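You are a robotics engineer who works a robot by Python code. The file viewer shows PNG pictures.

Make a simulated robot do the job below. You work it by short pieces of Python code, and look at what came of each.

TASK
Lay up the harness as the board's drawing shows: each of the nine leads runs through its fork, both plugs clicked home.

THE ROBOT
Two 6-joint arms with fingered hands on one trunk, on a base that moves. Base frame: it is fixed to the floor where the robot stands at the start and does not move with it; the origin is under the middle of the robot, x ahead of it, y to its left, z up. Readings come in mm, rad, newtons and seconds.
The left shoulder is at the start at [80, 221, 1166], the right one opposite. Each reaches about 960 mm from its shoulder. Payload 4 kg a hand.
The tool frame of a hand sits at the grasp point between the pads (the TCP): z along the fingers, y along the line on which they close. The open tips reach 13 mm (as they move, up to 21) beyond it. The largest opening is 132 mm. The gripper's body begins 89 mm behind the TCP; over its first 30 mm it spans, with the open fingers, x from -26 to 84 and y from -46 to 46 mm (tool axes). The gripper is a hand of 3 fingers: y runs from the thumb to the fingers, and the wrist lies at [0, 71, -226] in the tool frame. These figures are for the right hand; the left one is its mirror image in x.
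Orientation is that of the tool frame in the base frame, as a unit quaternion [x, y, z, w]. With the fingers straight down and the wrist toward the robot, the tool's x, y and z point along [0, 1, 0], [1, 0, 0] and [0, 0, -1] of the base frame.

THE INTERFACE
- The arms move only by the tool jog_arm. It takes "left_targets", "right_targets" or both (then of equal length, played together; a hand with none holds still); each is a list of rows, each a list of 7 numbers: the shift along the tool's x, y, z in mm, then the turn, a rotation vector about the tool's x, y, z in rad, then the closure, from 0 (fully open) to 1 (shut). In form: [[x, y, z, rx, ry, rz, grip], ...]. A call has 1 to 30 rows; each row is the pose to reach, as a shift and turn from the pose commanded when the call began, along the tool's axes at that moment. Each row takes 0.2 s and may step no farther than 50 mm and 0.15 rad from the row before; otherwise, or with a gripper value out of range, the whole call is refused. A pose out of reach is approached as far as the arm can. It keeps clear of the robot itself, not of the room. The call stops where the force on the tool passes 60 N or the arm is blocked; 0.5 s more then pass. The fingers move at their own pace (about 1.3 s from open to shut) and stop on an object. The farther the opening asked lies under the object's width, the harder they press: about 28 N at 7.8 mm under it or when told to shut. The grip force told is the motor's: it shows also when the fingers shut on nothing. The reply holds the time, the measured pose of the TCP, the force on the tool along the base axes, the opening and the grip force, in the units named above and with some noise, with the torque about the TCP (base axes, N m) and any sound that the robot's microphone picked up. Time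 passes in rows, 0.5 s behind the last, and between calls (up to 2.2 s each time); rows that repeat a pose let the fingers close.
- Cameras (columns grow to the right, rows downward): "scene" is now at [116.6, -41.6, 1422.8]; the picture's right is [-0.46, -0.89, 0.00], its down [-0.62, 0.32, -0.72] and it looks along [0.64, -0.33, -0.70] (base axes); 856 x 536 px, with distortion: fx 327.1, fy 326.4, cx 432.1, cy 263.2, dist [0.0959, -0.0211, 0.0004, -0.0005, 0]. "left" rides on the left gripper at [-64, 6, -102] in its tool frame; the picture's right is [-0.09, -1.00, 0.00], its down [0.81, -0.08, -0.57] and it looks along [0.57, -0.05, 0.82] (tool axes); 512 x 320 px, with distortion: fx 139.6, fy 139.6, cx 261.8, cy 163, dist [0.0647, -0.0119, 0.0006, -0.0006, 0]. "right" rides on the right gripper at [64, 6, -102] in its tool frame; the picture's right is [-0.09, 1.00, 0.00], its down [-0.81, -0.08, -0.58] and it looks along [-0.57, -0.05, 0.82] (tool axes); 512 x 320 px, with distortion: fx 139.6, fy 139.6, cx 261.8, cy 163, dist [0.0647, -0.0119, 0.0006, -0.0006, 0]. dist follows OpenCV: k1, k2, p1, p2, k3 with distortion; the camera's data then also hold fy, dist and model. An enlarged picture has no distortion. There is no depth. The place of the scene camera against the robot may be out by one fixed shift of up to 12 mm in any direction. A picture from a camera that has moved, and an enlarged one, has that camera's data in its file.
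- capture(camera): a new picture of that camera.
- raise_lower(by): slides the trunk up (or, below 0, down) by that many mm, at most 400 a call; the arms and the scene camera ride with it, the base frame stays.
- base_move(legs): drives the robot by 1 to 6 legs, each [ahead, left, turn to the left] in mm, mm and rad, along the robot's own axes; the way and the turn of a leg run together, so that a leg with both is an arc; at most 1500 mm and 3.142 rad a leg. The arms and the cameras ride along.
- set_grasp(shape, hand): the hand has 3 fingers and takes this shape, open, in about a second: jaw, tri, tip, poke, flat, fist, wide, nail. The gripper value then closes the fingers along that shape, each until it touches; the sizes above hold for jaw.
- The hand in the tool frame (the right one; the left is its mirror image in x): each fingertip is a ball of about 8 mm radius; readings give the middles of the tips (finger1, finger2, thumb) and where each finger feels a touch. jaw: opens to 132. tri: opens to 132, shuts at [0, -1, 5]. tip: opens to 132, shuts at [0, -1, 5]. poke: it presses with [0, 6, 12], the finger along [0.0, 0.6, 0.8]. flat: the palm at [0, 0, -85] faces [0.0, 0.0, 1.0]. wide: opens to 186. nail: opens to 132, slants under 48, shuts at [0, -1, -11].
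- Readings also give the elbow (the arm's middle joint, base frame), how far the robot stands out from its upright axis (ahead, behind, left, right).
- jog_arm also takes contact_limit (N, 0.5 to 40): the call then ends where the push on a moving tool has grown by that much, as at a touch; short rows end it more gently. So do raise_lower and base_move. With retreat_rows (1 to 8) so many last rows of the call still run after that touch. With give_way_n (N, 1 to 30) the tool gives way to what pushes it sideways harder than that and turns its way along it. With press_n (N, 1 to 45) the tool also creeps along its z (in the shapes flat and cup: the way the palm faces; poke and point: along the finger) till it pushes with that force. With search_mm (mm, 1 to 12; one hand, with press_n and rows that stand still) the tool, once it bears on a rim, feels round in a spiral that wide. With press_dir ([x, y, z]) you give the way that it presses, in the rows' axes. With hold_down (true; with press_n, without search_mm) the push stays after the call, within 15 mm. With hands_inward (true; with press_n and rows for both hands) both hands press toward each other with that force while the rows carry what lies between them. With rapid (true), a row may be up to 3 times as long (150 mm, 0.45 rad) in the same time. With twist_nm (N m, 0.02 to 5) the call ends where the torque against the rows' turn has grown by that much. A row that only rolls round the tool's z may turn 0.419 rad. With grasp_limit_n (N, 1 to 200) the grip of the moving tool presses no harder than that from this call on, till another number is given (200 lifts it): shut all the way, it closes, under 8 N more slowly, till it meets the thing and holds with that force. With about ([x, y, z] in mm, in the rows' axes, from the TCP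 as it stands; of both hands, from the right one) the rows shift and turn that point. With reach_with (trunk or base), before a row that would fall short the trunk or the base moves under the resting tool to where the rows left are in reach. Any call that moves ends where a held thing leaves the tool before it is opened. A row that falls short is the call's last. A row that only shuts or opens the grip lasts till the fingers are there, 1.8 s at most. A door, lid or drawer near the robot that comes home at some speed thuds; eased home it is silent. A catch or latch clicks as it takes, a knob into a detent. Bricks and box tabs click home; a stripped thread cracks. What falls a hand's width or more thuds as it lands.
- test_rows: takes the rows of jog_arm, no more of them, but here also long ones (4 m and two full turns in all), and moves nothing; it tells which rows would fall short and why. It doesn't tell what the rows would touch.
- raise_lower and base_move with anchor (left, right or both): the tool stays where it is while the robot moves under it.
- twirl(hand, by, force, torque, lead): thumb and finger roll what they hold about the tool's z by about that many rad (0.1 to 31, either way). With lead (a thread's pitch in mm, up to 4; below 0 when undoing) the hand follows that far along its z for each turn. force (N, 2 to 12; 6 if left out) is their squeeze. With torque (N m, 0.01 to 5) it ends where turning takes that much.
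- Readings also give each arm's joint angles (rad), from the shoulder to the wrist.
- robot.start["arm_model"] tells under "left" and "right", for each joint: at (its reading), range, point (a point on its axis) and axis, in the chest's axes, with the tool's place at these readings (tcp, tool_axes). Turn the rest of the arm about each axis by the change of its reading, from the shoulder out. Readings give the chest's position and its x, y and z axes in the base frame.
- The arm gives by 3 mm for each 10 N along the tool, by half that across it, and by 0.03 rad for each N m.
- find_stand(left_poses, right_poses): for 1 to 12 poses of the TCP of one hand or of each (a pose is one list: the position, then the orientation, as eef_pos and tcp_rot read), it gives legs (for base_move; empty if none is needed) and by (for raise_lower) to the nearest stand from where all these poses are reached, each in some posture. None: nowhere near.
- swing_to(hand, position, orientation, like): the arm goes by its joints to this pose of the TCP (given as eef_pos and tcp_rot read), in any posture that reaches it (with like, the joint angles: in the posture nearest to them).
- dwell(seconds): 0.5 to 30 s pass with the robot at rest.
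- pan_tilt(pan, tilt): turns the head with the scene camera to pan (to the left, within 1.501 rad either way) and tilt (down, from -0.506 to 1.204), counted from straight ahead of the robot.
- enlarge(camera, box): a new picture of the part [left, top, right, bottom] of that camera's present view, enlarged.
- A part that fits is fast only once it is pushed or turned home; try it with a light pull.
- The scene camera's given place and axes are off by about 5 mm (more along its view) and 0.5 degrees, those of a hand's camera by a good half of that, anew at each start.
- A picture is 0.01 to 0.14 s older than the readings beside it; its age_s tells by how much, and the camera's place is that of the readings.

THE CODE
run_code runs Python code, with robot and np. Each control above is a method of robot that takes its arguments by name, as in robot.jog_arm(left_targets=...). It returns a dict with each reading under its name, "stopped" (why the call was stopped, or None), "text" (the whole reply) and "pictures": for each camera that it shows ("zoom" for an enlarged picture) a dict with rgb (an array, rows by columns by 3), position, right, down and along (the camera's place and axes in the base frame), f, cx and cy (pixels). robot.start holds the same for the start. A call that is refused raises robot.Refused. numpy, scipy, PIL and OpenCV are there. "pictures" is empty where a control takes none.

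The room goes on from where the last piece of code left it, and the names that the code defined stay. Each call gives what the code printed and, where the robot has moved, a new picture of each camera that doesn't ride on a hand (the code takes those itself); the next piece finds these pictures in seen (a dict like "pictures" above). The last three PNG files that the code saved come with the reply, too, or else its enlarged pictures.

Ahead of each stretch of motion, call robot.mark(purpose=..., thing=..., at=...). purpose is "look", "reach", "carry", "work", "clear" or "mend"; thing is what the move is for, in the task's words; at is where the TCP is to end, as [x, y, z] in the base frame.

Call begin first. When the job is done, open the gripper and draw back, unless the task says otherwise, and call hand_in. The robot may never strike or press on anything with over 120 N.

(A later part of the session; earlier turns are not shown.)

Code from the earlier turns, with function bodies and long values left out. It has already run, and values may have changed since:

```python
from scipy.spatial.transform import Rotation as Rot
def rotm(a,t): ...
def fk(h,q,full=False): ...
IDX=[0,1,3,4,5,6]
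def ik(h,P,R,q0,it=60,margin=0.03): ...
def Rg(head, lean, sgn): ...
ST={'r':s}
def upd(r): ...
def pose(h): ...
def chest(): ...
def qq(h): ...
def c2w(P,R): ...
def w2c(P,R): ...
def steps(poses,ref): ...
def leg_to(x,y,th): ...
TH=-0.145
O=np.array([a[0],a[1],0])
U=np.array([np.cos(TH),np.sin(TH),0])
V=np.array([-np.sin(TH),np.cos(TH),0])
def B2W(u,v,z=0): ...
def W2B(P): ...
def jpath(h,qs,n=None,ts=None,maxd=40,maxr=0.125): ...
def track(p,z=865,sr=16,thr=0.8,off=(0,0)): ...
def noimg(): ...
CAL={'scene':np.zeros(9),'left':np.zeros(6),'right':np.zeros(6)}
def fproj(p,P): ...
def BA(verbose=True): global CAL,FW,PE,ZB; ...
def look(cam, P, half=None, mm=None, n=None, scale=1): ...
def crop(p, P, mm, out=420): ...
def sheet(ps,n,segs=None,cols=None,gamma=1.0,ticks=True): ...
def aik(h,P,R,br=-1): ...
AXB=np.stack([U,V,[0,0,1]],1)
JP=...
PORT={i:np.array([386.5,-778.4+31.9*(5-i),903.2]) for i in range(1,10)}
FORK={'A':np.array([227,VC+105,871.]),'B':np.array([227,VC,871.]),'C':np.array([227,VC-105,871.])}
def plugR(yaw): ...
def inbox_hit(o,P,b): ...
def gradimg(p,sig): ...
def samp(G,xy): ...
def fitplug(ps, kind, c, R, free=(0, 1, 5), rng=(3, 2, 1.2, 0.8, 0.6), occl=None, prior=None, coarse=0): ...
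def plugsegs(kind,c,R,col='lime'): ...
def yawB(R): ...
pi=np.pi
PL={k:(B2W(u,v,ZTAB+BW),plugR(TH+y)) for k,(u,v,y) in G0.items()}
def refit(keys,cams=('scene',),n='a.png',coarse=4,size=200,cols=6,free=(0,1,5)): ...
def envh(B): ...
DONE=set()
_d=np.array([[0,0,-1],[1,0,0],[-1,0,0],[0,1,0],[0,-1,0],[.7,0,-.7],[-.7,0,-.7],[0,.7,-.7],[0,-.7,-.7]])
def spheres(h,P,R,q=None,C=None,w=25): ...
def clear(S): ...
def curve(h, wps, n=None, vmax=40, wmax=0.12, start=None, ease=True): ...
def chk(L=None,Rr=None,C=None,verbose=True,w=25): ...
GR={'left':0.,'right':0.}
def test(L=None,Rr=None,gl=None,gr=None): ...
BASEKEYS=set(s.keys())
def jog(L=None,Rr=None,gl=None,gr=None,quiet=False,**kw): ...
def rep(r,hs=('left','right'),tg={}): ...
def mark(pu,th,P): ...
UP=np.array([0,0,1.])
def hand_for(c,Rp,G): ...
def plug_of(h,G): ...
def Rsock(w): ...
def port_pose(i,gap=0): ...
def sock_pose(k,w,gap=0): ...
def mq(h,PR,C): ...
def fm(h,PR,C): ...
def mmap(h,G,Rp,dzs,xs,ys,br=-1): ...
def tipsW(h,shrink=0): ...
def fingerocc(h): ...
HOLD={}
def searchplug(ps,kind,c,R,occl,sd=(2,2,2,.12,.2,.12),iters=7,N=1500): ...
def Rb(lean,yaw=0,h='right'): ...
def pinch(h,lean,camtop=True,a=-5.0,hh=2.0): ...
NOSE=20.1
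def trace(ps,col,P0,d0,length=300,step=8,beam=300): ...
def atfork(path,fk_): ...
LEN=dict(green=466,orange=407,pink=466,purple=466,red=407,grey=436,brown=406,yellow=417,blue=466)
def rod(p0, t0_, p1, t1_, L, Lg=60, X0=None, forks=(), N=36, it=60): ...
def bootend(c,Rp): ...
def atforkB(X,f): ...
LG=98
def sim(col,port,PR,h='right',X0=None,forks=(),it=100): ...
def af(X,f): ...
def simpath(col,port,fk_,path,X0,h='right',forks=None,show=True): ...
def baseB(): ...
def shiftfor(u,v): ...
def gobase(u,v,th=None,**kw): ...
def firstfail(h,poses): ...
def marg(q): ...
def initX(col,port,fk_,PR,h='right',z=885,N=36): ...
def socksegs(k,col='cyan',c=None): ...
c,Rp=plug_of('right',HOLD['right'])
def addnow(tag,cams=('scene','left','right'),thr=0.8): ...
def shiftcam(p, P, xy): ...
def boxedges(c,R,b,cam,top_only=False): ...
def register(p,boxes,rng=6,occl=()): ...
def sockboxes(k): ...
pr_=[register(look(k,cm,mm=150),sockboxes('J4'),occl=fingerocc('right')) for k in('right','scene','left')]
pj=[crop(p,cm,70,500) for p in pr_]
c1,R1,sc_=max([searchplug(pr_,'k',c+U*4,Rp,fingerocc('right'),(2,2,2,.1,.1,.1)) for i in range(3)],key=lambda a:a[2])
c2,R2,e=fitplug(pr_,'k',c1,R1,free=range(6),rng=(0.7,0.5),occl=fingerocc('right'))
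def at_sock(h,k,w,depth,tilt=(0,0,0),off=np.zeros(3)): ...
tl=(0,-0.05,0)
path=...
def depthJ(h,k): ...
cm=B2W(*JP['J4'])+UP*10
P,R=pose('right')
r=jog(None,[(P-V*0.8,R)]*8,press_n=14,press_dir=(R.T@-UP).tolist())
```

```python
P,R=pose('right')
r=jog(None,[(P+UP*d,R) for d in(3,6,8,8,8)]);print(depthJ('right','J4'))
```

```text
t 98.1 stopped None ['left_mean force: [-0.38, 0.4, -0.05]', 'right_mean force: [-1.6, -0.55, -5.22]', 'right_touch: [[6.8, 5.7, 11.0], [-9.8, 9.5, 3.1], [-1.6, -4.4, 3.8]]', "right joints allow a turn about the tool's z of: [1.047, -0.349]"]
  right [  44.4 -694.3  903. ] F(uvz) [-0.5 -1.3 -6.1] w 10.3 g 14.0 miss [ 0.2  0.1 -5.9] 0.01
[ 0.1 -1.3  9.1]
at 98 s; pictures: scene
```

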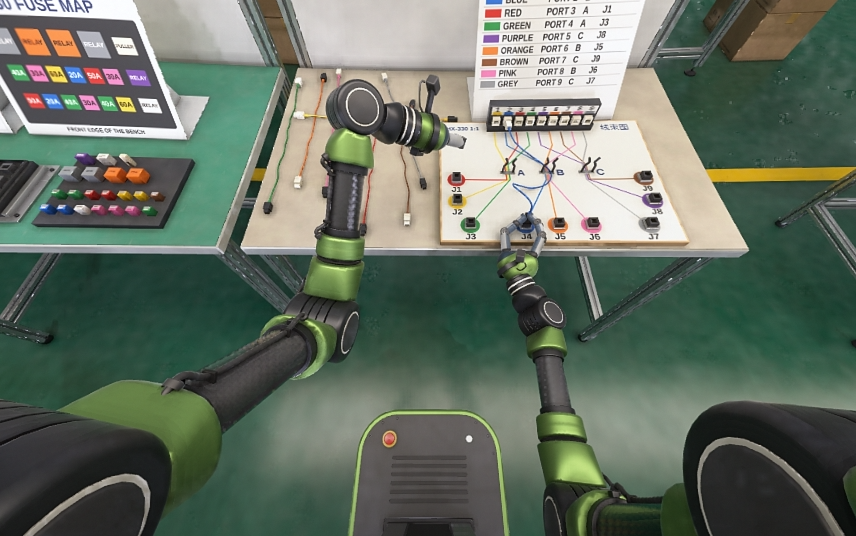

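```python
DONE.add('J4')
def standh(u,v,z,hd=0):
    Rm=rotm([0,0,1],TH+hd);return B2W(u,v,z)+Rm[:,0]*3,Rm
print('near pick, right hand, lean .7, cam on cable side');mmap('right',pinch('right',0.7,False),plugR(pi),(-460,-540),(280,340,400,460,520),list(range(-100,401,50)))
print('near pick, left hand, lean .7, cam on top');mmap('left',pinch('left',0.7,True),plugR(pi),(-460,-540),(280,340,400,460,520),list(range(300,801,50)))
def search(items,zs=(1320,1370,1420),hds=(0,),us=(-220,-260,-300,-350,-400,-450),vs=None,top=4):
    out=[]
    for z in zs:
      for hd in hds:
        for u in us:
          for v in vs:
            C=standh(u,v,z,hd);m=[marg(mq(h,PR,C)) for h,PR in items];out.append((round(float(min(m)),2),u,v,z,hd,[round(float(a),2) for a in m]))
    out.sort(key=lambda a:-a[0]);return out[:top]
for col in('brown','orange'):
  for hd in(0,0.3,0.5,0.7):
    it=[('left',hand_for(*PL[col,'w'],pinch('left',0.75,True))),('right',hand_for(*PL[col,'k'],pinch('right',1.0,True)))]
    v0=W2B(PL[col,'w'][0])[1];print(col,search(it,hds=(hd,),vs=np.arange(-700,101,40)+round(v0),top=2))
```

```text
near pick, right hand, lean .7, cam on cable side
dz -460  y= [-100, -50, 0, 50, 100, 150, 200, 250, 300, 350, 400]
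  x 280     .     .  0.02     .     .     .     .     .     .     .     .
  x 340     .     .  0.03  0.03     .     .     .     .     .     .     .
  x 400     .     .  0.04  0.11  0.07  0.05  0.03  0.04  0.09     .     .
  x 460     .  0.01  0.08  0.16  0.18  0.16  0.17  0.13     .     .     .
  x 520  0.01  0.08  0.15  0.24  0.31  0.28     .     .     .     .     .
dz -540  y= [-100, -50, 0, 50, 100, 150, 200, 250, 300, 350, 400]
  x 280  0.07  0.15  0.17  0.09  0.03     .     .     .     .  0.02     .
  x 340  0.06  0.13  0.21  0.17  0.12  0.08  0.06  0.06  0.10     .     .
  x 400  0.07  0.14  0.22  0.26  0.21  0.18  0.18  0.22     .     .     .
  x 460  0.12  0.18  0.26  0.34  0.32  0.32     .     .     .     .     .
  x 520  0.20  0.27  0.35  0.36     .     .     .     .     .     .     .
near pick, left hand, lean .7, cam on top
dz -460  y= [300, 350, 400, 450, 500, 550, 600, 650, 700, 750, 800]
  x 280     .     .     .  0.00     .     .     .     .     .     .     .
  x 340     .     .     .  0.05  0.02     .     .     .     .     .  0.02
  x 400     .     .     .  0.06  0.11  0.07  0.04  0.03  0.04  0.11     .
  x 460     .     .  0.02  0.09  0.17  0.17  0.16  0.17     .     .     .
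  x 520     .  0.02  0.09  0.17  0.25  0.31  0.21     .     .     .     .
dz -540  y= [300, 350, 400, 450, 500, 550, 600, 650, 700, 750, 800]
  x 280     .  0.08  0.16  0.16  0.08  0.02     .     .     .     .  0.06
  x 340     .  0.07  0.14  0.22  0.16  0.11  0.07  0.05  0.06  0.12     .
  x 400  0.01  0.08  0.16  0.23  0.25  0.21  0.18  0.18  0.18     .     .
  x 460  0.06  0.13  0.20  0.27  0.35  0.32  0.32     .     .     .     .
  x 520  0.15  0.21  0.29  0.37  0.33     .     .     .     .     .     .
brown [(-0.14, -300, np.int64(-306), 1420, 0, [-0.14, 0.45]), (-0.18, -350, np.int64(-306), 1370, 0, [-0.18, 0.27])]
brown [(0.11, -350, np.int64(-426), 1420, 0.3, [0.11, 0.33]), (0.05, -350, np.int64(-466), 1420, 0.3, [0.05, 0.12])]
brown [(0.14, -350, np.int64(-546), 1420, 0.5, [0.14, 0.27]), (0.1, -400, np.int64(-546), 1320, 0.5, [0.1, 0.43])]
brown [(0.23, -300, np.int64(-666), 1420, 0.7, [0.23, 0.36]), (0.2, -300, np.int64(-626), 1420, 0.7, [0.2, 0.43])]
orange [(-0.21, -220, np.int64(-11), 1370, 0, [-0.21, 0.37]), (-0.25, -260, np.int64(-11), 1320, 0, [-0.25, 0.19])]
orange [(0.09, -220, np.int64(-91), 1420, 0.3, [0.09, 0.54]), (0.05, -220, np.int64(-131), 1420, 0.3, [0.05, 0.46])]
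orange [(0.16, -220, np.int64(-211), 1420, 0.5, [0.16, 0.49]), (0.15, -220, np.int64(-291), 1420, 0.5, [0.15, 0.24])]
orange [(0.24, -220, np.int64(-411), 1370, 0.7, [0.24, 0.34]), (0.21, -220, np.int64(-371), 1370, 0.7, [0.21, 0.5])]
at 98 s; pictures: none, as the robot has not moved
```

```python
GWb=pinch('left',0.75,True,a=-5.5);GKb=pinch('right',1.0,True,a=-5.5)
it=[('left',hand_for(*PL['brown','w'],GWb)),('right',hand_for(*PL['brown','k'],GKb))]
for o in search(it,zs=(1380,1420,1460),hds=(0.55,0.7,0.8),us=(-260,-300,-340,-380),vs=np.arange(-800,-560,30),top=6): print(o)
def lay(col,port,fk_,Rp,u,zt,dv=0,x0=None):
    # plug place at this u for which the free lead crosses the fork's plane at (dv, zt)
    f=FORK[fk_];p0=PORT[port]-[32,0,0];Rb_=AXB.T@Rp;st={'X':None}
    def res(x):
        c=np.array([u,x[0],x[1]]);X=rod(p0,np.array([-1.,0,0]),c-Rb_[:,0]*21,-Rb_[:,0],LEN[col]+2,LG,X0=st['X'],it=200);st['X']=X;a=af(X,fk_) or (99,0,0);st['a']=a
        return np.array([a[0]-dv,a[1]-zt])
    x=np.array(x0 or [p0[1]+(f[1]-p0[1])*(p0[0]-u)/(p0[0]-f[0])*1.1,1080.])
    for k in range(12):
        r0=res(x)
        if np.abs(r0).max()<0.7: break
        J=np.stack([(res(x+d)-r0)/5 for d in(np.array([5,0]),np.array([0,5]))],1);dx=-np.linalg.solve(J.T@J+1e-3*np.eye(2),J.T@r0);x=x+dx*min(1,40/np.abs(dx).max())
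    res(x);X=st['X'];ten=(np.linalg.norm(np.diff(X,axis=0),axis=1).mean()-(LEN[col]+2)/36)*3000
    return B2W(u,*x),st['a'],round(float(ten)),X
for tilt in(0,0.7):
  Rp=rotm(V,tilt)@Rsock(-V)
  for u in(40,10,-10):
    o=[lay('brown',7,'C',Rp,u,zt) for zt in(940,885)];print(tilt,u,AXB.T@Rp[:,0],[(W2B(a[0]).round(),a[1],a[2]) for a in o])
```

```text
(0.31, -260, np.int64(-680), 1460, 0.8, [0.31, 0.33])
(0.31, -260, np.int64(-650), 1460, 0.8, [0.31, 0.37])
(0.29, -260, np.int64(-620), 1460, 0.8, [0.29, 0.4])
(0.28, -260, np.int64(-710), 1460, 0.8, [0.29, 0.28])
(0.26, -300, np.int64(-740), 1380, 0.8, [0.26, 0.43])
(0.26, -260, np.int64(-740), 1420, 0.8, [0.26, 0.39])
0 40 [ 0.  0. -1.] [(array([  40., -993., 1019.]), (0.1, 940.5, -27.0), 85), (array([   40., -1040.,   879.]), (-0.0, 885.0, -31.0), -56)]
0 10 [ 0.  0. -1.] [(array([  10., -983., 1007.]), (-0.0, 940.0, -24.0), 421), (array([   10., -1014.,   860.]), (-0.6, 885.4, -27.0), 65)]
0 -10 [ 0.  0. -1.] [(array([ -10., -980., 1001.]), (-0.1, 939.9, -22.0), 1003), (array([ -10., -995.,  840.]), (-0.0, 885.0, -24.0), 330)]
0.7 40 [-0.64  0.   -0.76] [(array([  40., -960., 1077.]), (0.0, 940.2, -30.0), 2), (array([  40., -942., 1019.]), (0.0, 885.1, -33.0), -154)]
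0.7 10 [-0.64  0.   -0.76] [(array([  10., -969., 1052.]), (-0.1, 940.0, -26.0), 191), (array([  10., -978.,  978.]), (0.0, 885.0, -31.0), -85)]
0.7 -10 [-0.64  0.   -0.76] [(array([ -10., -972., 1034.]), (0.0, 939.8, -24.0), 473), (array([ -10., -988.,  942.]), (-0.0, 885.1, -29.0), -7)]
at 98 s; pictures: none, as the robot has not moved
```

```python
Rt=rotm(V,0.5)@Rsock(-V)
A_=lay('brown',7,'C',Rt,40,940);B_=lay('brown',7,'C',Rt,30,885);print(W2B(A_[0]),W2B(B_[0]))
it2=[('left',hand_for(*port_pose(7),GWb)),('right',hand_for(A_[0],Rt,GKb)),('right',hand_for(B_[0],Rt,GKb)),('right',hand_for(*sock_pose('J9',-V),GKb))]
for o in search(it2,zs=(1420,1460),us=(-280,-320,-360,-400,-440),vs=np.arange(-960,-600,30),top=5): print(o)
def chkbase(u,v,hd,rel=None,z=None,w=25):
    b=baseB();h0=ST['r']['robot x, y, heading'][2];T=B2W(u,v);a,l,wv=leg_to(T[0],T[1],TH+hd);c,Cm=chest();z=z or c[2]
    rel=rel or {h:w2c(*pose(h)) for h in('left','right')};out={}
    for h,(Pc,Rc) in rel.items():
        q=aik(h,Pc,Rc);m=[]
        for t in np.linspace(0,1,25):
            w_=wv*t;Vm=np.array([[np.sin(w_),-(1-np.cos(w_))],[1-np.cos(w_),np.sin(w_)]])/wv if abs(wv)>1e-4 else np.eye(2)*t
            Rm=rotm([0,0,1],h0+w_);cc=B2W(b[0],b[1],z)+rotm([0,0,1],h0)@np.r_[Vm@[a,l],0]+Rm[:,0]*3
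            m.append(clear(spheres(h,cc+Rm@Pc,Rm@Rc,q,(cc,Rm),w)).min())
        out[h]=(round(min(m)),int(np.argmin(m)),round(float(marg(q)),2),W2B(cc+Rm@Pc).round().tolist())
    print('base way',out);return min(o[0] for o in out.values())>15
Cp=standh(-270,-660,1450,0.75)
rel={h:(Cp[1].T@(PR[0]-Cp[0]),Cp[1].T@PR[1]) for h,PR in it}
print({h:(a[0].round(),aik(h,*a)) for h,a in rel.items()})
print(w2c(*pose('left'))[0],qq('left'),qq('right'))
```

```text
[  40.   -968.16 1060.58] [  30.   -969.53  985.73]
(0.18, -280, np.int64(-960), 1420, 0, [0.55, 0.19, 0.19, 0.18])
(0.18, -320, np.int64(-960), 1420, 0, [0.66, 0.19, 0.18, 0.18])
(0.16, -360, np.int64(-960), 1420, 0, [0.74, 0.2, 0.16, 0.2])
(0.14, -400, np.int64(-960), 1420, 0, [0.79, 0.22, 0.14, 0.23])
(0.12, -280, np.int64(-930), 1420, 0, [0.57, 0.14, 0.12, 0.23])
{'left': (array([ 431.,  -52., -581.]), array([-0.76,  0.64,  0.  ,  0.69, -0.55, -1.74, -2.18])), 'right': (array([ 751., -347., -581.]), array([ 0.02,  0.47,  0.  ,  0.86, -0.19, -0.51,  1.88]))}
[ 685.42  -31.75 -258.12] [-0.21  0.5   0.    1.78  0.9  -1.58  1.29] [ 0.07 -0.25  0.    1.66  2.02 -0.55 -0.78]
at 98 s; pictures: none, as the robot has not moved
```

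```python
for w,nm in((-V,'right'),(-U,'front')):
  for tilt in(0.0,0.5):
    Rt=rotm(V,tilt)@Rsock(w)
    A_=lay('brown',7,'C',Rt,40,940);B_=lay('brown',7,'C',Rt,30,885 if tilt else 900)
    it2=[('left',hand_for(*port_pose(7),GWb)),('right',hand_for(A_[0],Rt,GKb)),('right',hand_for(B_[0],Rt,GKb)),('right',hand_for(*sock_pose('J9',w),GKb))]
    o=search(it2,zs=(1380,1450),us=(-280,-320,-360,-400,-440),vs=np.arange(-1100,-600,40),top=2);print(nm,tilt,o)
    C=standh(*o[0][1:4]);print([fm(h,PR,C) for h,PR in it2])
```

```text
right 0.0 [(0.24, -360, np.int64(-780), 1450, 0, [0.68, 0.26, 0.24, 0.55]), (0.24, -400, np.int64(-780), 1450, 0, [0.4, 0.24, 0.33, 0.58])]
['0.68 [-0.4, 0.6, 1.0, 0.4, -1.0, 1.2]', '0.26 [0.5, -0.1, 2.2, 1.0, -1.7, 2.7]', '0.24 [0.6, -0.2, 1.9, 1.0, -1.6, 2.4]', '0.55 [0.4, 0.3, 1.4, 1.0, -1.4, 2.4]']
right 0.5 [(0.2, -440, np.int64(-1060), 1450, 0, [0.48, 0.31, 0.2, 0.22]), (0.18, -280, np.int64(-980), 1450, 0, [0.54, 0.28, 0.18, 0.2])]
['0.48 [0.1, 0.7, 0.8, 0.6, -1.1, 0.7]', '0.31 [-0.3, 0.3, 1.7, 0.6, -1.6, -2.7]', '0.20 [-0.3, 0.3, 1.6, 0.6, -1.4, -2.8]', '0.22 [-0.2, 0.4, 1.1, 0.8, -0.9, 2.8]']
front 0.0 [(0.34, -440, np.int64(-900), 1450, 0, [0.37, 0.34, 0.52, 0.51]), (0.33, -440, np.int64(-940), 1450, 0, [0.44, 0.33, 0.55, 0.57])]
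['0.37 [-0.2, 0.7, 0.7, 0.6, -1.0, 0.9]', '0.34 [-0.6, -0.2, 2.2, -0.9, -1.6, -1.5]', '0.52 [-0.5, -0.3, 2.0, -0.9, -1.4, -1.3]', '0.51 [-0.3, 0.1, 1.6, -0.9, -1.2, -1.3]']
front 0.5 [(0.08, -360, np.int64(-700), 1450, 0, [0.38, 0.08, 0.15, 0.25]), (0.04, -400, np.int64(-740), 1450, 0, [0.17, 0.04, 0.24, 0.34])]
['0.38 [-0.6, 0.7, 0.7, 0.4, -0.8, 1.3]', '0.08 [0.0, -0.1, 2.5, -0.6, -1.9, -2.3]', '0.15 [0.0, -0.2, 2.4, -0.5, -1.7, -2.2]', '0.25 [0.2, -0.1, 1.8, -0.5, -0.8, -1.8]']
at 98 s; pictures: none, as the robot has not moved
```

```python
P,R=pose('right');Pc=np.array([560,-400,-330.]);Rc=Rg(0,1.0,-1);print(aik('right',Pc,Rc))
Pe,Re=c2w(Pc,Rc)
pr=[(P-UP*3,R)]*2+curve('right',[(P-U*30+UP*8,R),(P-U*45+UP*60-V*40,Rb(1.5,0.1)),(Pe,Re)],vmax=30)
ok=chk(None,pr);ok&=chkbase(-270,-660,0.75,{'left':w2c(*pose('left')),'right':(Pc,Rc)},1450)
if ok and test(None,pr):
    mark('clear','black plug of the blue lead',Pe)
    r=jog(None,pr,gr=[0.86,0.78]+[0.78]*(len(pr)-2))
    cm=B2W(*JP['J4'])+UP*10;pb1=[crop(look(k,cm,mm=150),cm,70,400) for k in('scene','left')]
    BLUE=trace([look(k,B2W(200,-740,920),mm=650) for k in('scene','left','right')],'blue',B2W(*PORT[2])-U*32,-U,460);print(atfork(BLUE,'B'),np.array([W2B(p) for p in BLUE[20::4]]).round())
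    sheet(pb1,'a.png',gamma=0.6)
```

```text
[ 0.7   0.11  0.    2.05  1.17 -1.74  0.97]
right 13 rows; joint margin 0.03@5 jump 0.31 clear tips -29@0 fingers 1 body 801 cam 891 arm 827 q_end [ 0.7   0.11  0.    2.05  1.17 -1.74  0.97]
arm-arm 219@0
base way {'left': (293, 0, 0.42, [255.0, -214.0, 1192.0]), 'right': (149, 23, 0.27, [415.0, -569.0, 1120.0])}
test: every row is in reach
t 102.7 stopped None ["right joints allow a turn about the tool's z of: [1.92, -0.524]"]
  right [  17.8 -863.2  987.5] F(uvz) [-1.   0.3  0.4] w 28.7 g 0.1 miss [-0.1  1.  -1.4] 0.008
{'dv': np.float64(-8.0), 'z': np.float64(875.3), 'ang': -14.0, 'slope': -0.0} [[ 238. -782.  876.]
 [ 207. -787.  874.]
 [ 183. -768.  873.]
 [ 171. -738.  874.]
 [ 163. -710.  885.]
 [ 155. -684.  902.]
 [ 139. -668.  924.]
 [ 112. -667.  941.]
 [  85. -682.  947.]
 [  60. -699.  940.]]
at 103 s; pictures: scene, a.png
```

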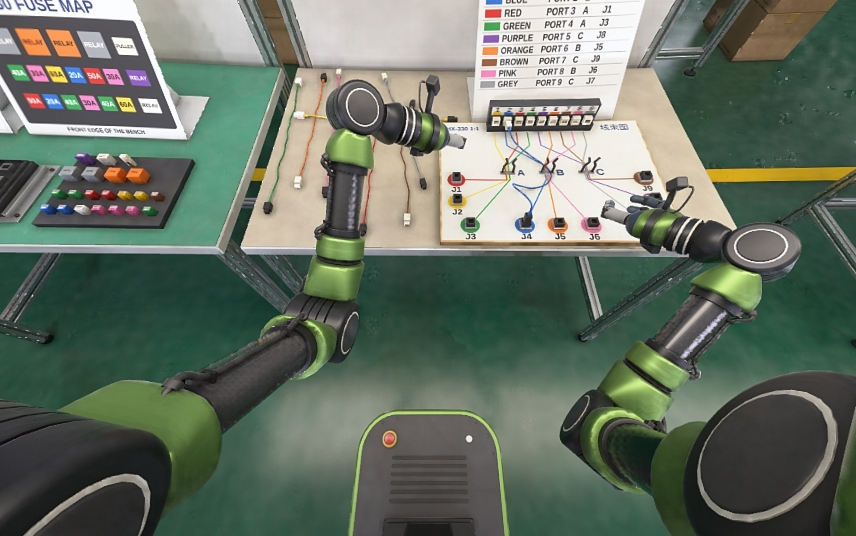

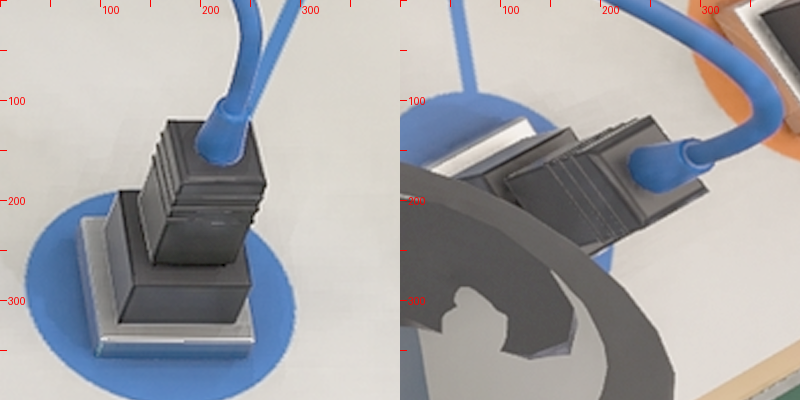

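```python
LAID={'blue':BLUE}
mark('reach','white plug of the brown lead',it[0][1][0])
r=upd(robot.raise_lower(by=1450-float(chest()[0][2])))
gobase(-270,-660,TH+0.75)
refit([('brown','w'),('brown','k')],size=300,coarse=2)
def approach(h,key,G,hover=8,via=60): 
    Pg,Rg_=hand_for(*PL[key],G);return Pg,Rg_
Pw_,Rw_=hand_for(*PL['brown','w'],GWb)
q1=aik('left',*w2c(Pw_+UP*70,Rw_));print(q1,qq('left'))
pl=jpath('left',[q1],maxr=0.14);print(len(pl),[W2B(p[0]).round().tolist() for p in pl[::3]]);chk(pl)
```

```text
t 107.2 stopped None []
  left [ 246.9 -205.9 1191.8] F(uvz) [-0.5  0.1  0.4] w 22.8 g 0.1
  right [ 404.9 -562.2 1118.1] F(uvz) [-0.3  1.4 -0.8] w 28.7 g 0.1
base [-273.19 -661.58] 0.754
('brown', 'w') [  77.01 -408.47  860.3 ] -3.129 moved [-2.  -2.7  0. ] err 0.12
('brown', 'k') [ 520.97 -407.36  860.3 ] -0.193 moved [-2.3 -2.4  0. ] err 0.21
[-0.76  0.6   0.    0.97 -0.58 -1.95 -2.3 ] [-0.21  0.5   0.    1.78  0.9  -1.58  1.29]
31 [[253.0, -210.0, 1186.0], [278.0, -219.0, 1165.0], [298.0, -240.0, 1141.0], [310.0, -272.0, 1111.0], [310.0, -310.0, 1075.0], [296.0, -348.0, 1034.0], [267.0, -381.0, 994.0], [225.0, -405.0, 960.0], [175.0, -415.0, 937.0], [125.0, -414.0, 929.0], [80.0, -403.0, 938.0]]
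left 31 rows; joint margin 0.06@30 jump 0.12 clear tips 41@27 fingers 67 body 107 cam 155 arm 220 q_end [-0.76  0.6   0.    0.97 -0.59 -1.95 -2.3 ]
arm-arm 114@30
at 107 s; pictures: scene, a.png
```

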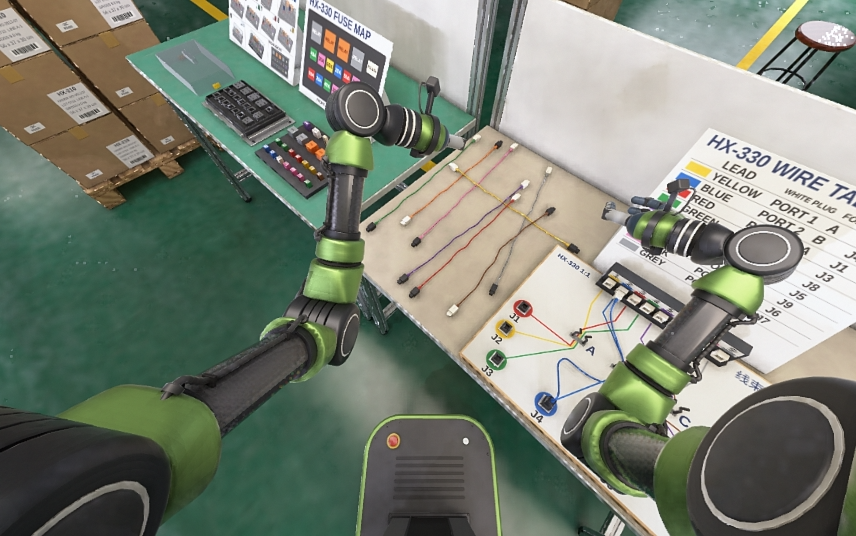

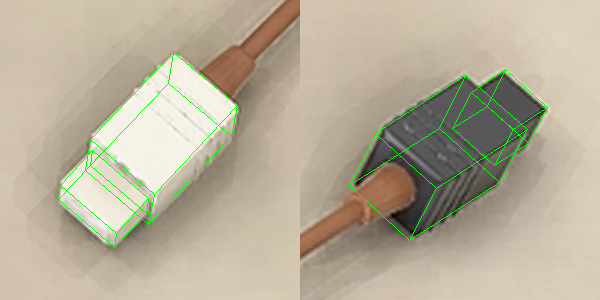

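```python
FB0={'J1':(168.16,-533.13),'J3':(18.07,-563.34),'J7':(18.68,-992.18),'J9':(168.53,-1022.48),'HX':(401.94,-522.52),'c3':(402.22,-1023.4)}
print([ (W2B(FW[k])[:2]-FB0[k]).round(1).tolist() for k in FB0])
CAL_old={k:v.copy() for k,v in CAL.items()};FW_old=dict(FW);ZB_old=ZB
addnow('5');BA();noimg()
print([ (W2B(FW[k])[:2]-FB0[k]).round(1).tolist() for k in FB0])
```

```text
[[0.2, 0.0], [0.2, 0.0], [0.2, -0.3], [0.3, -0.3], [0.3, 0.0], [0.5, -0.3]]
scene ['J2', 'HX', '330', '11', 'c1', 'A', 'C', 'b4', 'fa']
left ['HX', '330', '11', 'x1', 'x2', 'x3', 'b2', 'b3', 'b4', 'fa', 'fc']
right ['330', '11', 'b4']
ZB 868.1424545563361 +- 1.4432522851732252 xy sd [0.78 0.61]
scene [ 3.99 -3.41 16.24] [-7.44  5.03 -3.82] [-1.85  1.51 -8.65]
left [-0.4  -0.88  1.29] [ 2.27 -2.32 -0.46] []
right [-0.13 -1.14  4.63] [ 1.51  0.25 -3.2 ] []
[0.25, 0.31, 0.08, 0.03, 0.19, 0.06, 0.11, 0.09, 0.09, 0.11, 0.04, 0.17, 0.05, 0.06, 0.12, 0.15, 0.12, 0.04, 0.13, 0.22, 0.34]
{'L3': [0.0, -0.1, 0.1, -0.4, -0.2, -0.5], 'L4': [0.3, -0.1, 0.1, -0.2, -0.4, 0.5], 'L5': [-0.3, 0.0, -0.2, 0.3, 0.6, 0.0], 'R0': [-0.3, -0.1, 0.1, -0.9, 0.7, -0.2], 'R3': [-0.1, 0.1, 0.3, -0.3, -0.4, -0.5], 'R5': [0.5, -0.1, -0.3, -0.1, -0.7, 0.3], 'S0': [-0.2, -0.2, -0.2, -0.0, 0.7, -0.5], 'S2': [-0.0, -0.0, 0.0, 0.1, 0.2, -0.1], 'S3': [-0.2, 0.1, 0.0, 0.2, 0.5, -0.1], 'S4': [-0.0, 0.1, 0.1, -0.0, 0.1, 0.1], 'S5': [0.4, 0.3, -0.1, 1.0, -0.9, 0.6]}
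[[0.9, -1.3], [1.0, -1.4], [1.2, -1.4], [1.2, -1.3], [1.0, -1.2], [1.2, -1.2]]
at 107 s; pictures: z.png
```

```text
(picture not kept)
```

```python
def reanchor():
    global O
    d=np.mean([W2B(FW[k])[:2]-FB0[k] for k in FB0],0);dO=U*d[0]+V*d[1]+UP*(ZB-871.27-O[2]);O=O+dO
    for k in PL: PL[k]=(PL[k][0]+dO,PL[k][1])
    print('shift',dO)
reanchor()
_track=track
def track(p,z=865,**kw):
    global O
    oz=O[2];O=O*[1,1,0]
    try: return _track(p,z=z,**kw)
    finally: O=O+UP*oz
def clear(S):
    out=[]
    for c,r in S:
        pts=c+_d*r-O;B=np.c_[pts@U,pts@V,pts[:,2]];out.append((B[:,2]-envh(B)).min())
    return np.array(out)
PL['brown','w']=(B2W(79,-405.8,860.3),plugR(TH+3.134));PL['brown','k']=(B2W(523.3,-405,860.3),plugR(TH-0.16))
refit([('brown','w'),('brown','k'),('red','k'),('grey','k')],size=300,coarse=2)
```

```text
shift [ 0.89 -1.45 -3.13]
('brown', 'w') [  77.89 -407.2   860.3 ] 3.141 moved [-1.1 -1.4  0. ] err 0.12
('brown', 'k') [ 522.15 -406.04  860.3 ] -0.166 moved [-1.1 -1.   0. ] err 0.19
('red', 'k') [  45.49 -297.96  860.3 ] -3.128 moved [-1.5 -1.4  0. ] err 0.18
('grey', 'k') [ 198.47 -445.03  860.3 ] -2.886 moved [-1.5 -1.4  0. ] err 0.15
at 107 s; pictures: a.png
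```

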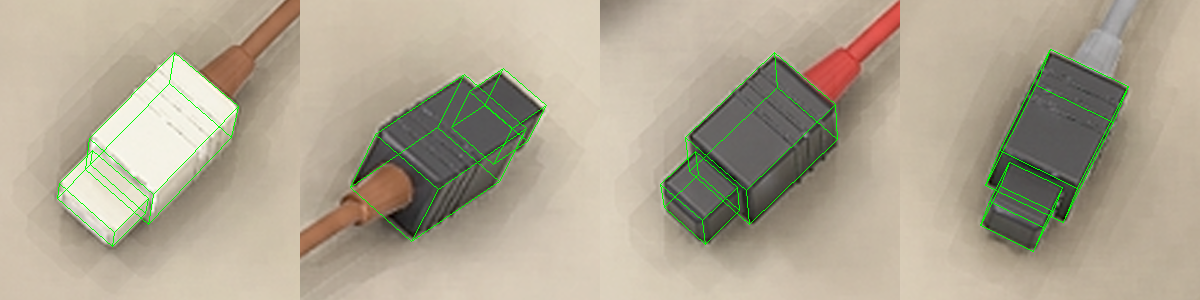

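```python
def jogl(L=None,Rr=None,gl=None,gr=None,**kw):
    # long paths in pieces of at most 30 rows
    n=max(len(L or []),len(Rr or []));k=int(np.ceil(n/30));m=int(np.ceil(n/k))
    def ex(p,g,h):
        if not p: return None,None
        g=[GR[h]]*len(p) if g is None else [g]*len(p) if np.isscalar(g) else list(g)
        return list(p)+[p[-1]]*(n-len(p)),g+[g[-1]]*(n-len(g))
    L,gl=ex(L,gl,'left');Rr,gr=ex(Rr,gr,'right')
    for i in range(0,n,m):
        r=jog(L and L[i:i+m],Rr and Rr[i:i+m],gl and gl[i:i+m],gr and gr[i:i+m],quiet=i+m<n,**kw)
        if r['stopped'] or 'out of reach' in r['text']:
            if i+m<n: rep(r)
            break
    return r
def rep(r,hs=('left','right'),tg={}):
    ex=[l[:110] for l in r['text'].split('\n') if l.split(':')[0] not in BASEKEYS and 'joints allow' not in l and not l.startswith('stopped in') and ('mean force' not in l or l.split('_')[0] in hs) and ('_touch' not in l or l.split('_')[0] in hs)]
    print('t',r.get('t'),'stopped',(r.get('stopped') or '')[:75],ex)
    for h in hs:
        P,R=pose(h);f=np.array(r[h+'_contact_force'])
        print(' ',h,W2B(P).round(1),'F(uvz)',(AXB.T@f).round(1),'w',r[h+'_grip_width'],'g',r[h+'_grasp_force'],*(('miss',(AXB.T@(P-tg[h][-1][0])).round(1),round(Rot.from_matrix(R.T@tg[h][-1][1]).magnitude(),3)) if tg.get(h) else ()))
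def hover_fit(h,key,G,n='a.png'):
    c,Rp=PL[key];p=look(h,c,mm=80);oc=fingerocc(h)
    c1,R1,e=fitplug([p],key[1],c,Rp,coarse=2.8,occl=oc)
    c2,R2,e=fitplug([p],key[1],c1,R1,free=(0,1,2,5),rng=(1.0,0.7,0.5),occl=oc)
    print(key,'moved',(AXB.T@(c1-c)).round(1),'with free z',(AXB.T@(c2-c)).round(1),'yaw',round(yawB(R1),3),'err %.2f'%e)
    PL[key]=(c1,R1);sheet([crop(p,c1+R1[:,0]*3,60,420)],n,plugsegs(key[1],c1,R1),gamma=0.7)
def hside(h,path,g=None,**kw): return jogl(path,None,g,None,**kw) if h=='left' else jogl(None,path,None,g,**kw)
def grab(h,key,G):
    Pg,Rg_=hand_for(*PL[key],G);P,R=pose(h);z0=P[2];P1=np.array([Pg[0],Pg[1],z0-0.5])
    path=[(P1,Rg_)]+[(P1-UP*d,Rg_) for d in np.arange(1.0,z0-Pg[2]+3.5,1.0)]
    r=hside(h,path,contact_limit=1.5);P,R=pose(h);print('touch at',round(P[2]-Pg[2],1),'over the planned grasp')
    r=hside(h,[(P-UP*0.3,R),(P-UP*1.3,R),(P-UP*2,R),(P-UP*2,R)],[0.89,0.95,1,1],grasp_limit_n=22)
    c,Rp=PL[key];P,R=pose(h);HOLD[h]=(Rp.T@(P-c),Rp.T@R);print([(Rp.T@(t-c)).round(1).tolist() for t,_r in tipsW(h)]);return r
Pw_,Rw_=hand_for(*PL['brown','w'],GWb)
qa=aik('left',*w2c(Pw_+UP*32,Rw_));qm=(qa+qq('left'))/2;qm[1]+=0.03;qm[3]+=0.12
pl=jpath('left',[qm,qa],maxr=0.143);pl+=curve('left',[(Pw_+UP*9,Rw_)],vmax=10,start=pl[-1]);print(len(pl),[W2B(p[0]).round().tolist() for p in pl[::3]])
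if chk(pl):
    r=jogl(pl,gl=0.835);hover_fit('left',('brown','w'),GWb)
```

```text
37 [[252.0, -208.0, 1197.0], [279.0, -213.0, 1197.0], [302.0, -228.0, 1191.0], [322.0, -253.0, 1176.0], [333.0, -285.0, 1150.0], [335.0, -320.0, 1113.0], [322.0, -354.0, 1068.0], [295.0, -384.0, 1020.0], [253.0, -405.0, 973.0], [199.0, -415.0, 934.0], [140.0, -414.0, 909.0], [81.0, -402.0, 900.0], [82.0, -403.0, 878.0]]
left 37 rows; joint margin 0.19@33 jump 0.10 clear tips -11@36 fingers 10 body 46 cam 101 arm 177 q_end [-0.76  0.68  0.    0.65 -0.55 -1.73 -2.17]
arm-arm 119@33
t 115.7 stopped  []
  left [  81.4 -401.2  879.5] F(uvz) [-0.1  0.1 -0.6] w 21.1 g 0.1 miss [-0.6  2.3  1.9] 0.011
('brown', 'w') moved [1.8 2.3 0. ] with free z [2.2 2.7 1.6] yaw 3.118 err 0.13
at 116 s; pictures: scene, a.png
```

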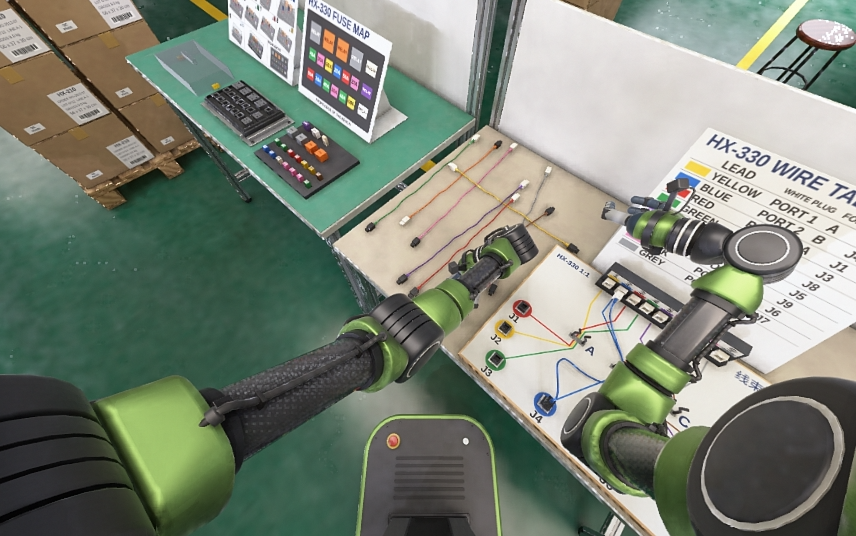

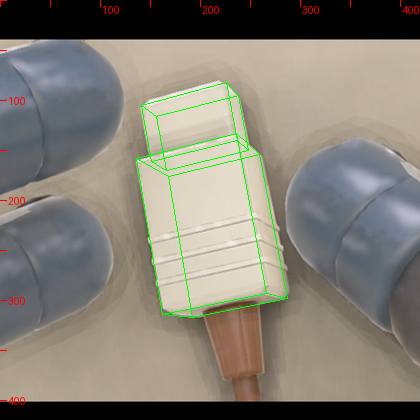

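```python
r=grab('left',('brown','w'),GWb)
c,Rp=plug_of('left',HOLD['left']);sheet([crop(look('left',c,mm=80),c+Rp[:,0]*3,60,420)],'a.png',plugsegs('w',c,Rp))
# plan: white plug up and round to the left, right hand to the black plug
def yawed(G,P,yaw,pitch=0): return hand_for(P,plugR(TH+yaw)@rotm([0,1,0],pitch),G)
Pk_,Rk_=hand_for(*PL['brown','k'],GKb)
pl=curve('left',[(pose('left')[0]+UP*25+U*5,pose('left')[1]),yawed(HOLD['left'],B2W(135,-330,950),2.6),yawed(HOLD['left'],B2W(215,-215,1010),1.9)],vmax=25,wmax=0.11)
pr=curve('right',[(B2W(470,-470,1020),Rk_),(Pk_+UP*45,Rk_),(Pk_+UP*9,Rk_)],vmax=22)
pr=[pose('right')]*max(0,len(pl)+2-len(pr))+pr
chk(pl,pr)
```

```text
t 117.4 stopped stopped in row 6 (left hand): the force on the tool changed by as much as w ['left_touch: [-, -, [4.9, -21.4, 14.7]]']
  left [  82.8 -403.   874.3] F(uvz) [0.1 0.4 0.4] w 23.0 g 0.1 miss [-1.1 -1.7  9.3] 0.004
touch at 5.7 over the planned grasp
t 119.0 stopped  ['left_touch: [-, [9.7, 10.9, 5.2], [2.8, -3.3, 3.4]]']
  left [  82.6 -399.8  874.5] F(uvz) [-0.8  0.6  5.1] w 11.7 g 21.8 miss [-0.2  3.2  2.2] 0.0
[[5.8, -9.5, 21.8], [-3.6, 14.6, 8.6], [-4.7, -12.4, 11.2]]
left 13 rows; joint margin -0.12@8 jump 6.15 clear tips -2@0 fingers 19 body 55 cam 110 arm 183 q_end [-0.61  0.64  0.    1.15 -0.48 -1.31  2.71]
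right 17 rows; joint margin 0.35@0 jump 0.20 clear tips -11@16 fingers 2 body 26 cam 86 arm 111 q_end [ 0.04  0.47  0.    0.89 -0.18 -0.53  1.87]
arm-arm -21@7
at 119 s; pictures: scene, a.png
```

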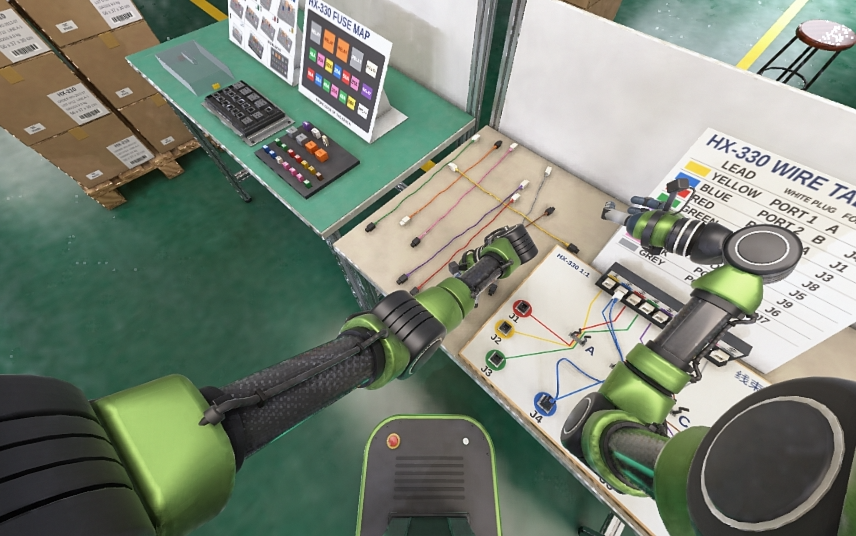

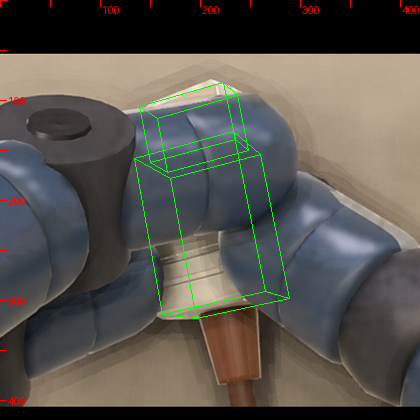

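```python
mark('mend','white plug of the brown lead',pose('left')[0]-UP*3)
P,R=pose('left')
r=jog([(P,R)]*2,gl=0.868);print(r['left_fingertips'])
P,R=pose('left')
r=jog([(P-UP*d,R) for d in(1,2,3,4,5,6)],contact_limit=5);print(r['left_fingertips'])
c,Rp=PL['brown','w'];print([(Rp.T@(t-c)).round(1).tolist() for t,_r in tipsW('left')])
hover_fit('left',('brown','w'),GWb);c,Rp=PL['brown','w'];print([(Rp.T@(t-c)).round(1).tolist() for t,_r in tipsW('left')])
```

```text
t 120.8 stopped  ['left_mean force: [-0.53, 0.29, 0.95]']
  left [  83.2 -401.7  874.5] F(uvz) [-0.6 -0.1 -1.1] w 17.5 g 0.2 miss [ 0.6 -1.9  0. ] 0.0
[[-12.1, 3.8, -0.8], [12.4, 17.6, 5.2], [-0.1, -10.7, 1.5]]
t 122.4 stopped stopped in row 5 (left hand): the force on the tool changed by as much as w ['left_touch: [[-7.2, 0.8, 9.5], [9.1, 10.0, 5.4], [3.1, -3.7, 1.4]]']
  left [  84.1 -402.5  869.8] F(uvz) [-0.9 -0.6  1.5] w 16.1 g 0.0 miss [ 0.9 -0.8  1.3] 0.0
[[-12.1, 3.8, -0.8], [11.3, 16.4, 4.4], [-0.1, -10.7, 1.5]]
[[4.4, -4.2, 18.6], [-5.1, 17.4, 5.3], [-6.0, -12.1, 4.8]]
('brown', 'w') moved [ 0.2 -1.6  0. ] with free z [-0.1 -2.6 -4.5] yaw 3.091 err 0.04
[[4.8, -5.7, 18.6], [-5.3, 15.7, 5.3], [-5.4, -13.9, 4.8]]
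at 122 s; pictures: scene, a.png
```

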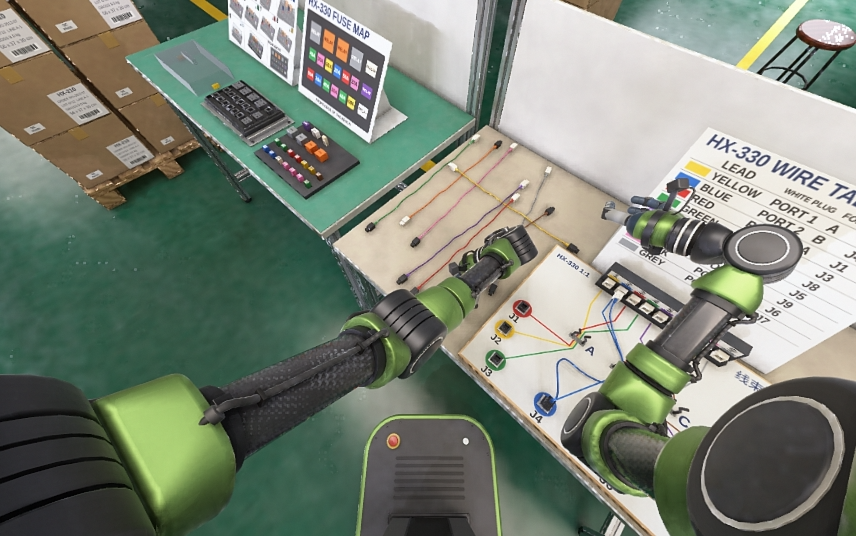

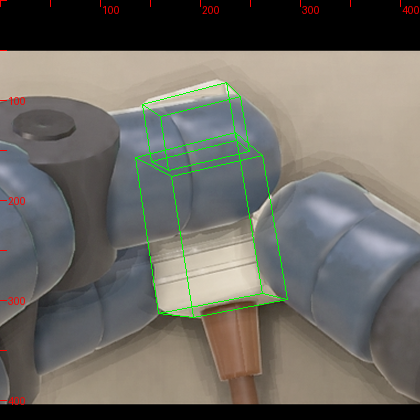

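```python
P,R=pose('left')
r=jog([(P+UP*1.0,R)]*3,gl=[0.93,1,1],grasp_limit_n=22);print(r['left_fingertips'])
c,Rp=PL['brown','w'];c=c+UP*2.7;P,R=pose('left');HOLD['left']=(Rp.T@(P-c),Rp.T@R);print([(Rp.T@(t-c)).round(1).tolist() for t,_r in tipsW('left')])
sheet([crop(look('left',c,mm=80),c+Rp[:,0]*3,60,420)],'a.png',plugsegs('w',c,Rp))
C=chest()
def toB(q): 
    q=q.copy();q[4]+=-pi if q[4]>0 else pi;q[5]*=-1;q[6]+=-pi if q[6]>0 else pi;return q
for pos,yaw,pit in(((215,-215,1010),1.9,0),((250,-150,1010),1.5,0),((250,-150,1010),1.0,0),((280,-100,1030),0.75,0),((200,-150,1030),1.3,-0.4)):
    q=mq('left',yawed(HOLD['left'],B2W(*pos),yaw,pit),C);print(pos,yaw,q,toB(q) if q is not None else '',np.linalg.norm(np.array(pos)-[522,-406,860]).round())
print(qq('left'))
```

```text
t 123.6 stopped  ['left_mean force: [-0.23, 0.21, 0.47]', 'left_touch: [-, [8.8, 11.3, 4.2], [1.9, -3.5, 1.8]]']
  left [  81.6 -400.6  870.7] F(uvz) [-0.   0.2 -0.3] w 10.1 g 22.5 miss [-2.5  1.9 -0.1] 0.0
[[-12.8, -1.4, 0.3], [11.9, 15.3, 4.8], [-0.1, -7.9, 0.9]]
[[7.5, -12.3, 14.6], [-3.1, 13.2, 2.5], [-2.5, -13.1, 4.4]]
(215, -215, 1010) 1.9 [-0.61  0.65  0.    1.11 -0.49 -1.3   2.75] [-0.61  0.65  0.    1.11  2.65  1.3  -0.39] 391.0
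(250, -150, 1010) 1.5 [-0.49  0.63  0.    1.14 -0.2  -1.13  2.23] [-0.49  0.63  0.    1.14  2.94  1.13 -0.91] 403.0
(250, -150, 1010) 1.0 [-0.39  0.5   0.    1.37  0.2  -1.22  1.6 ] [-0.39  0.5   0.    1.37 -2.94  1.22 -1.54] 403.0
(280, -100, 1030) 0.75 [-0.27  0.63  0.    1.21  0.41 -1.3   1.24] [-0.27  0.63  0.    1.21 -2.73  1.3  -1.9 ] 426.0
(200, -150, 1030) 1.3 [-0.54  0.31  0.    1.51 -0.42 -0.95  2.02] [-0.54  0.31  0.    1.51  2.72  0.95 -1.12] 445.0
[-0.77  0.66  0.    0.67 -0.55 -1.73 -2.18]
at 124 s; pictures: scene, a.png
```

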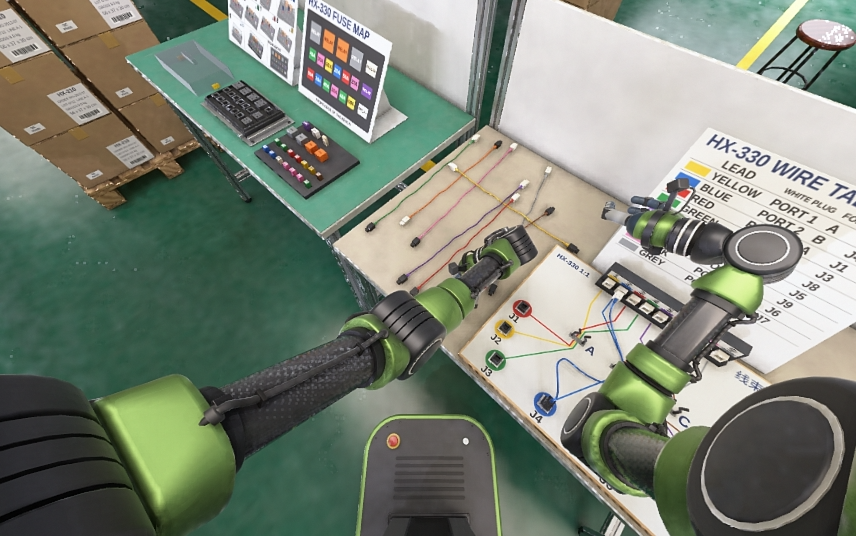

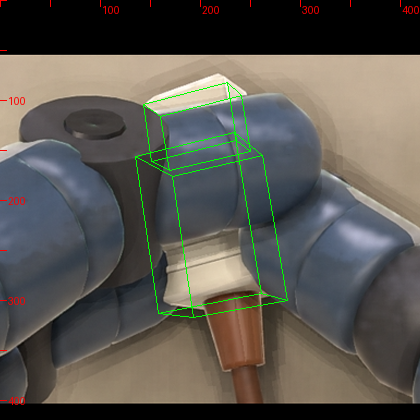

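```python
def pos_ik(h,Pc,q):
    q=q.copy()
    for k in range(30):
        p,r_,pts,axs=fk(h,q,True);e=Pc-p
        if np.linalg.norm(e)<0.02: break
        J=np.array([np.cross(axs[i],p-pts[i]) for i in(0,1,3)]).T;dq=J.T@np.linalg.solve(J@J.T+100*np.eye(3),e);q[[0,1,3]]+=dq*min(1,0.2/np.abs(dq).max())
    return q
from scipy.interpolate import PchipInterpolator
def wristpath(h,Ps,Ws,ts,N):
    q=qq(h).copy();P0,R0_=pose(h);c,Cm=chest();q=ik(h,*w2c(P0,R0_),q,margin=0)[0]
    fp=PchipInterpolator([0]+ts,np.array([P0]+Ps));fw=PchipInterpolator([0]+ts,np.array([q[4:]]+Ws));out=[];Q=[]
    for t in np.linspace(0,1,N+1)[1:]:
        q[4:]=fw(t);q=pos_ik(h,Cm.T@(fp(t)-c),q);out.append(c2w(*fk(h,q)));Q.append(q.copy())
    return out,np.array(Q)
def descr(h,path,Q,k=2):
    for (P,R),q in list(zip(path,Q))[::k]:
        Rp=AXB.T@R@HOLD[h][1].T;S=spheres(h,P,R,q);print(W2B(P).round(),'nose',Rp[:,0].round(2),'top',Rp[:,2].round(2),q[IDX],'clr',clear(S[2:]).min().round(),np.linalg.norm(W2B(P)-[522,-406,860]).round())
P0=pose('left')[0]
pl,Q=wristpath('left',[P0+UP*45+U*15,B2W(190,-330,990),B2W(290,-190,1030)],[np.array([-0.62,-1.7,-2.25]),np.array([-1.3,-0.5,-2.3]),np.array([-2.65,1.15,-1.7])],[0.12,0.5,1.0],30)
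descr('left',pl,Q);print(steps(pl,pose('left')))
```

```text
[  85. -401.  885.] nose [-0.99  0.08  0.06] top [ 0.06 -0.01  1.  ] [-0.78  0.75  0.52 -0.56 -1.71 -2.2 ] clr 15.0 438.0
[  94. -401.  910.] nose [-0.98  0.15  0.13] top [ 0.13 -0.04  0.99] [-0.8   0.85  0.36 -0.6  -1.7  -2.24] clr 39.0 431.0
[ 105. -398.  928.] nose [-0.96  0.23  0.16] top [ 0.15 -0.09  0.99] [-0.83  0.93  0.23 -0.67 -1.66 -2.26] clr 57.0 423.0
[ 120. -389.  944.] nose [-0.91  0.38  0.18] top [ 0.14 -0.15  0.98] [-0.86  1.07 -0.02 -0.76 -1.51 -2.27] clr 74.0 411.0
[ 137. -377.  958.] nose [-0.79  0.59  0.18] top [ 0.09 -0.18  0.98] [-0.89  1.21 -0.31 -0.88 -1.28 -2.29] clr 89.0 398.0
[ 156. -362.  971.] nose [-0.62  0.77  0.13] top [ 0.03 -0.14  0.99] [-0.89  1.35 -0.57 -1.01 -1.01 -2.29] clr 102.0 385.0
[ 174. -345.  981.] nose [-0.42  0.91  0.05] top [-0.01 -0.06  1.  ] [-0.85  1.47 -0.79 -1.16 -0.74 -2.3 ] clr 114.0 374.0
[ 190. -330.  990.] nose [-0.24  0.97 -0.05] top [-0.03  0.04  1.  ] [-0.8   1.55 -0.93 -1.3  -0.5  -2.3 ] clr 125.0 365.0
[ 205. -315.  998.] nose [-0.08  0.99 -0.14] top [-0.04  0.14  0.99] [-0.72  1.61 -1.01 -1.45 -0.28 -2.29] clr 136.0 358.0
[ 219. -298. 1005.] nose [ 0.06  0.97 -0.25] top [-0.04  0.25  0.97] [-0.64  1.65 -1.05 -1.61 -0.07 -2.25] clr 148.0 353.0
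[ 233. -281. 1012.] nose [ 0.18  0.92 -0.35] top [-0.03  0.37  0.93] [-0.55  1.67 -1.03 -1.77  0.15 -2.18] clr 158.0 350.0
[ 246. -262. 1018.] nose [ 0.29  0.85 -0.44] top [0.02 0.46 0.89] [-0.47  1.66 -0.96 -1.95  0.37 -2.1 ] clr 168.0 348.0
[ 260. -243. 1023.] nose [ 0.38  0.77 -0.51] top [0.1  0.51 0.85] [-0.4   1.63 -0.82 -2.14  0.59 -2.  ] clr 175.0 349.0
[ 272. -222. 1027.] nose [ 0.46  0.71 -0.54] top [0.21 0.51 0.84] [-0.37  1.56 -0.61 -2.34  0.81 -1.89] clr 178.0 352.0
[ 284. -201. 1029.] nose [ 0.49  0.67 -0.55] top [0.34 0.43 0.83] [-0.36  1.45 -0.33 -2.54  1.04 -1.76] clr 177.0 357.0
(np.float64(14.384490426527526), 0.13175259618953283)
at 124 s; pictures: none, as the robot has not moved
```

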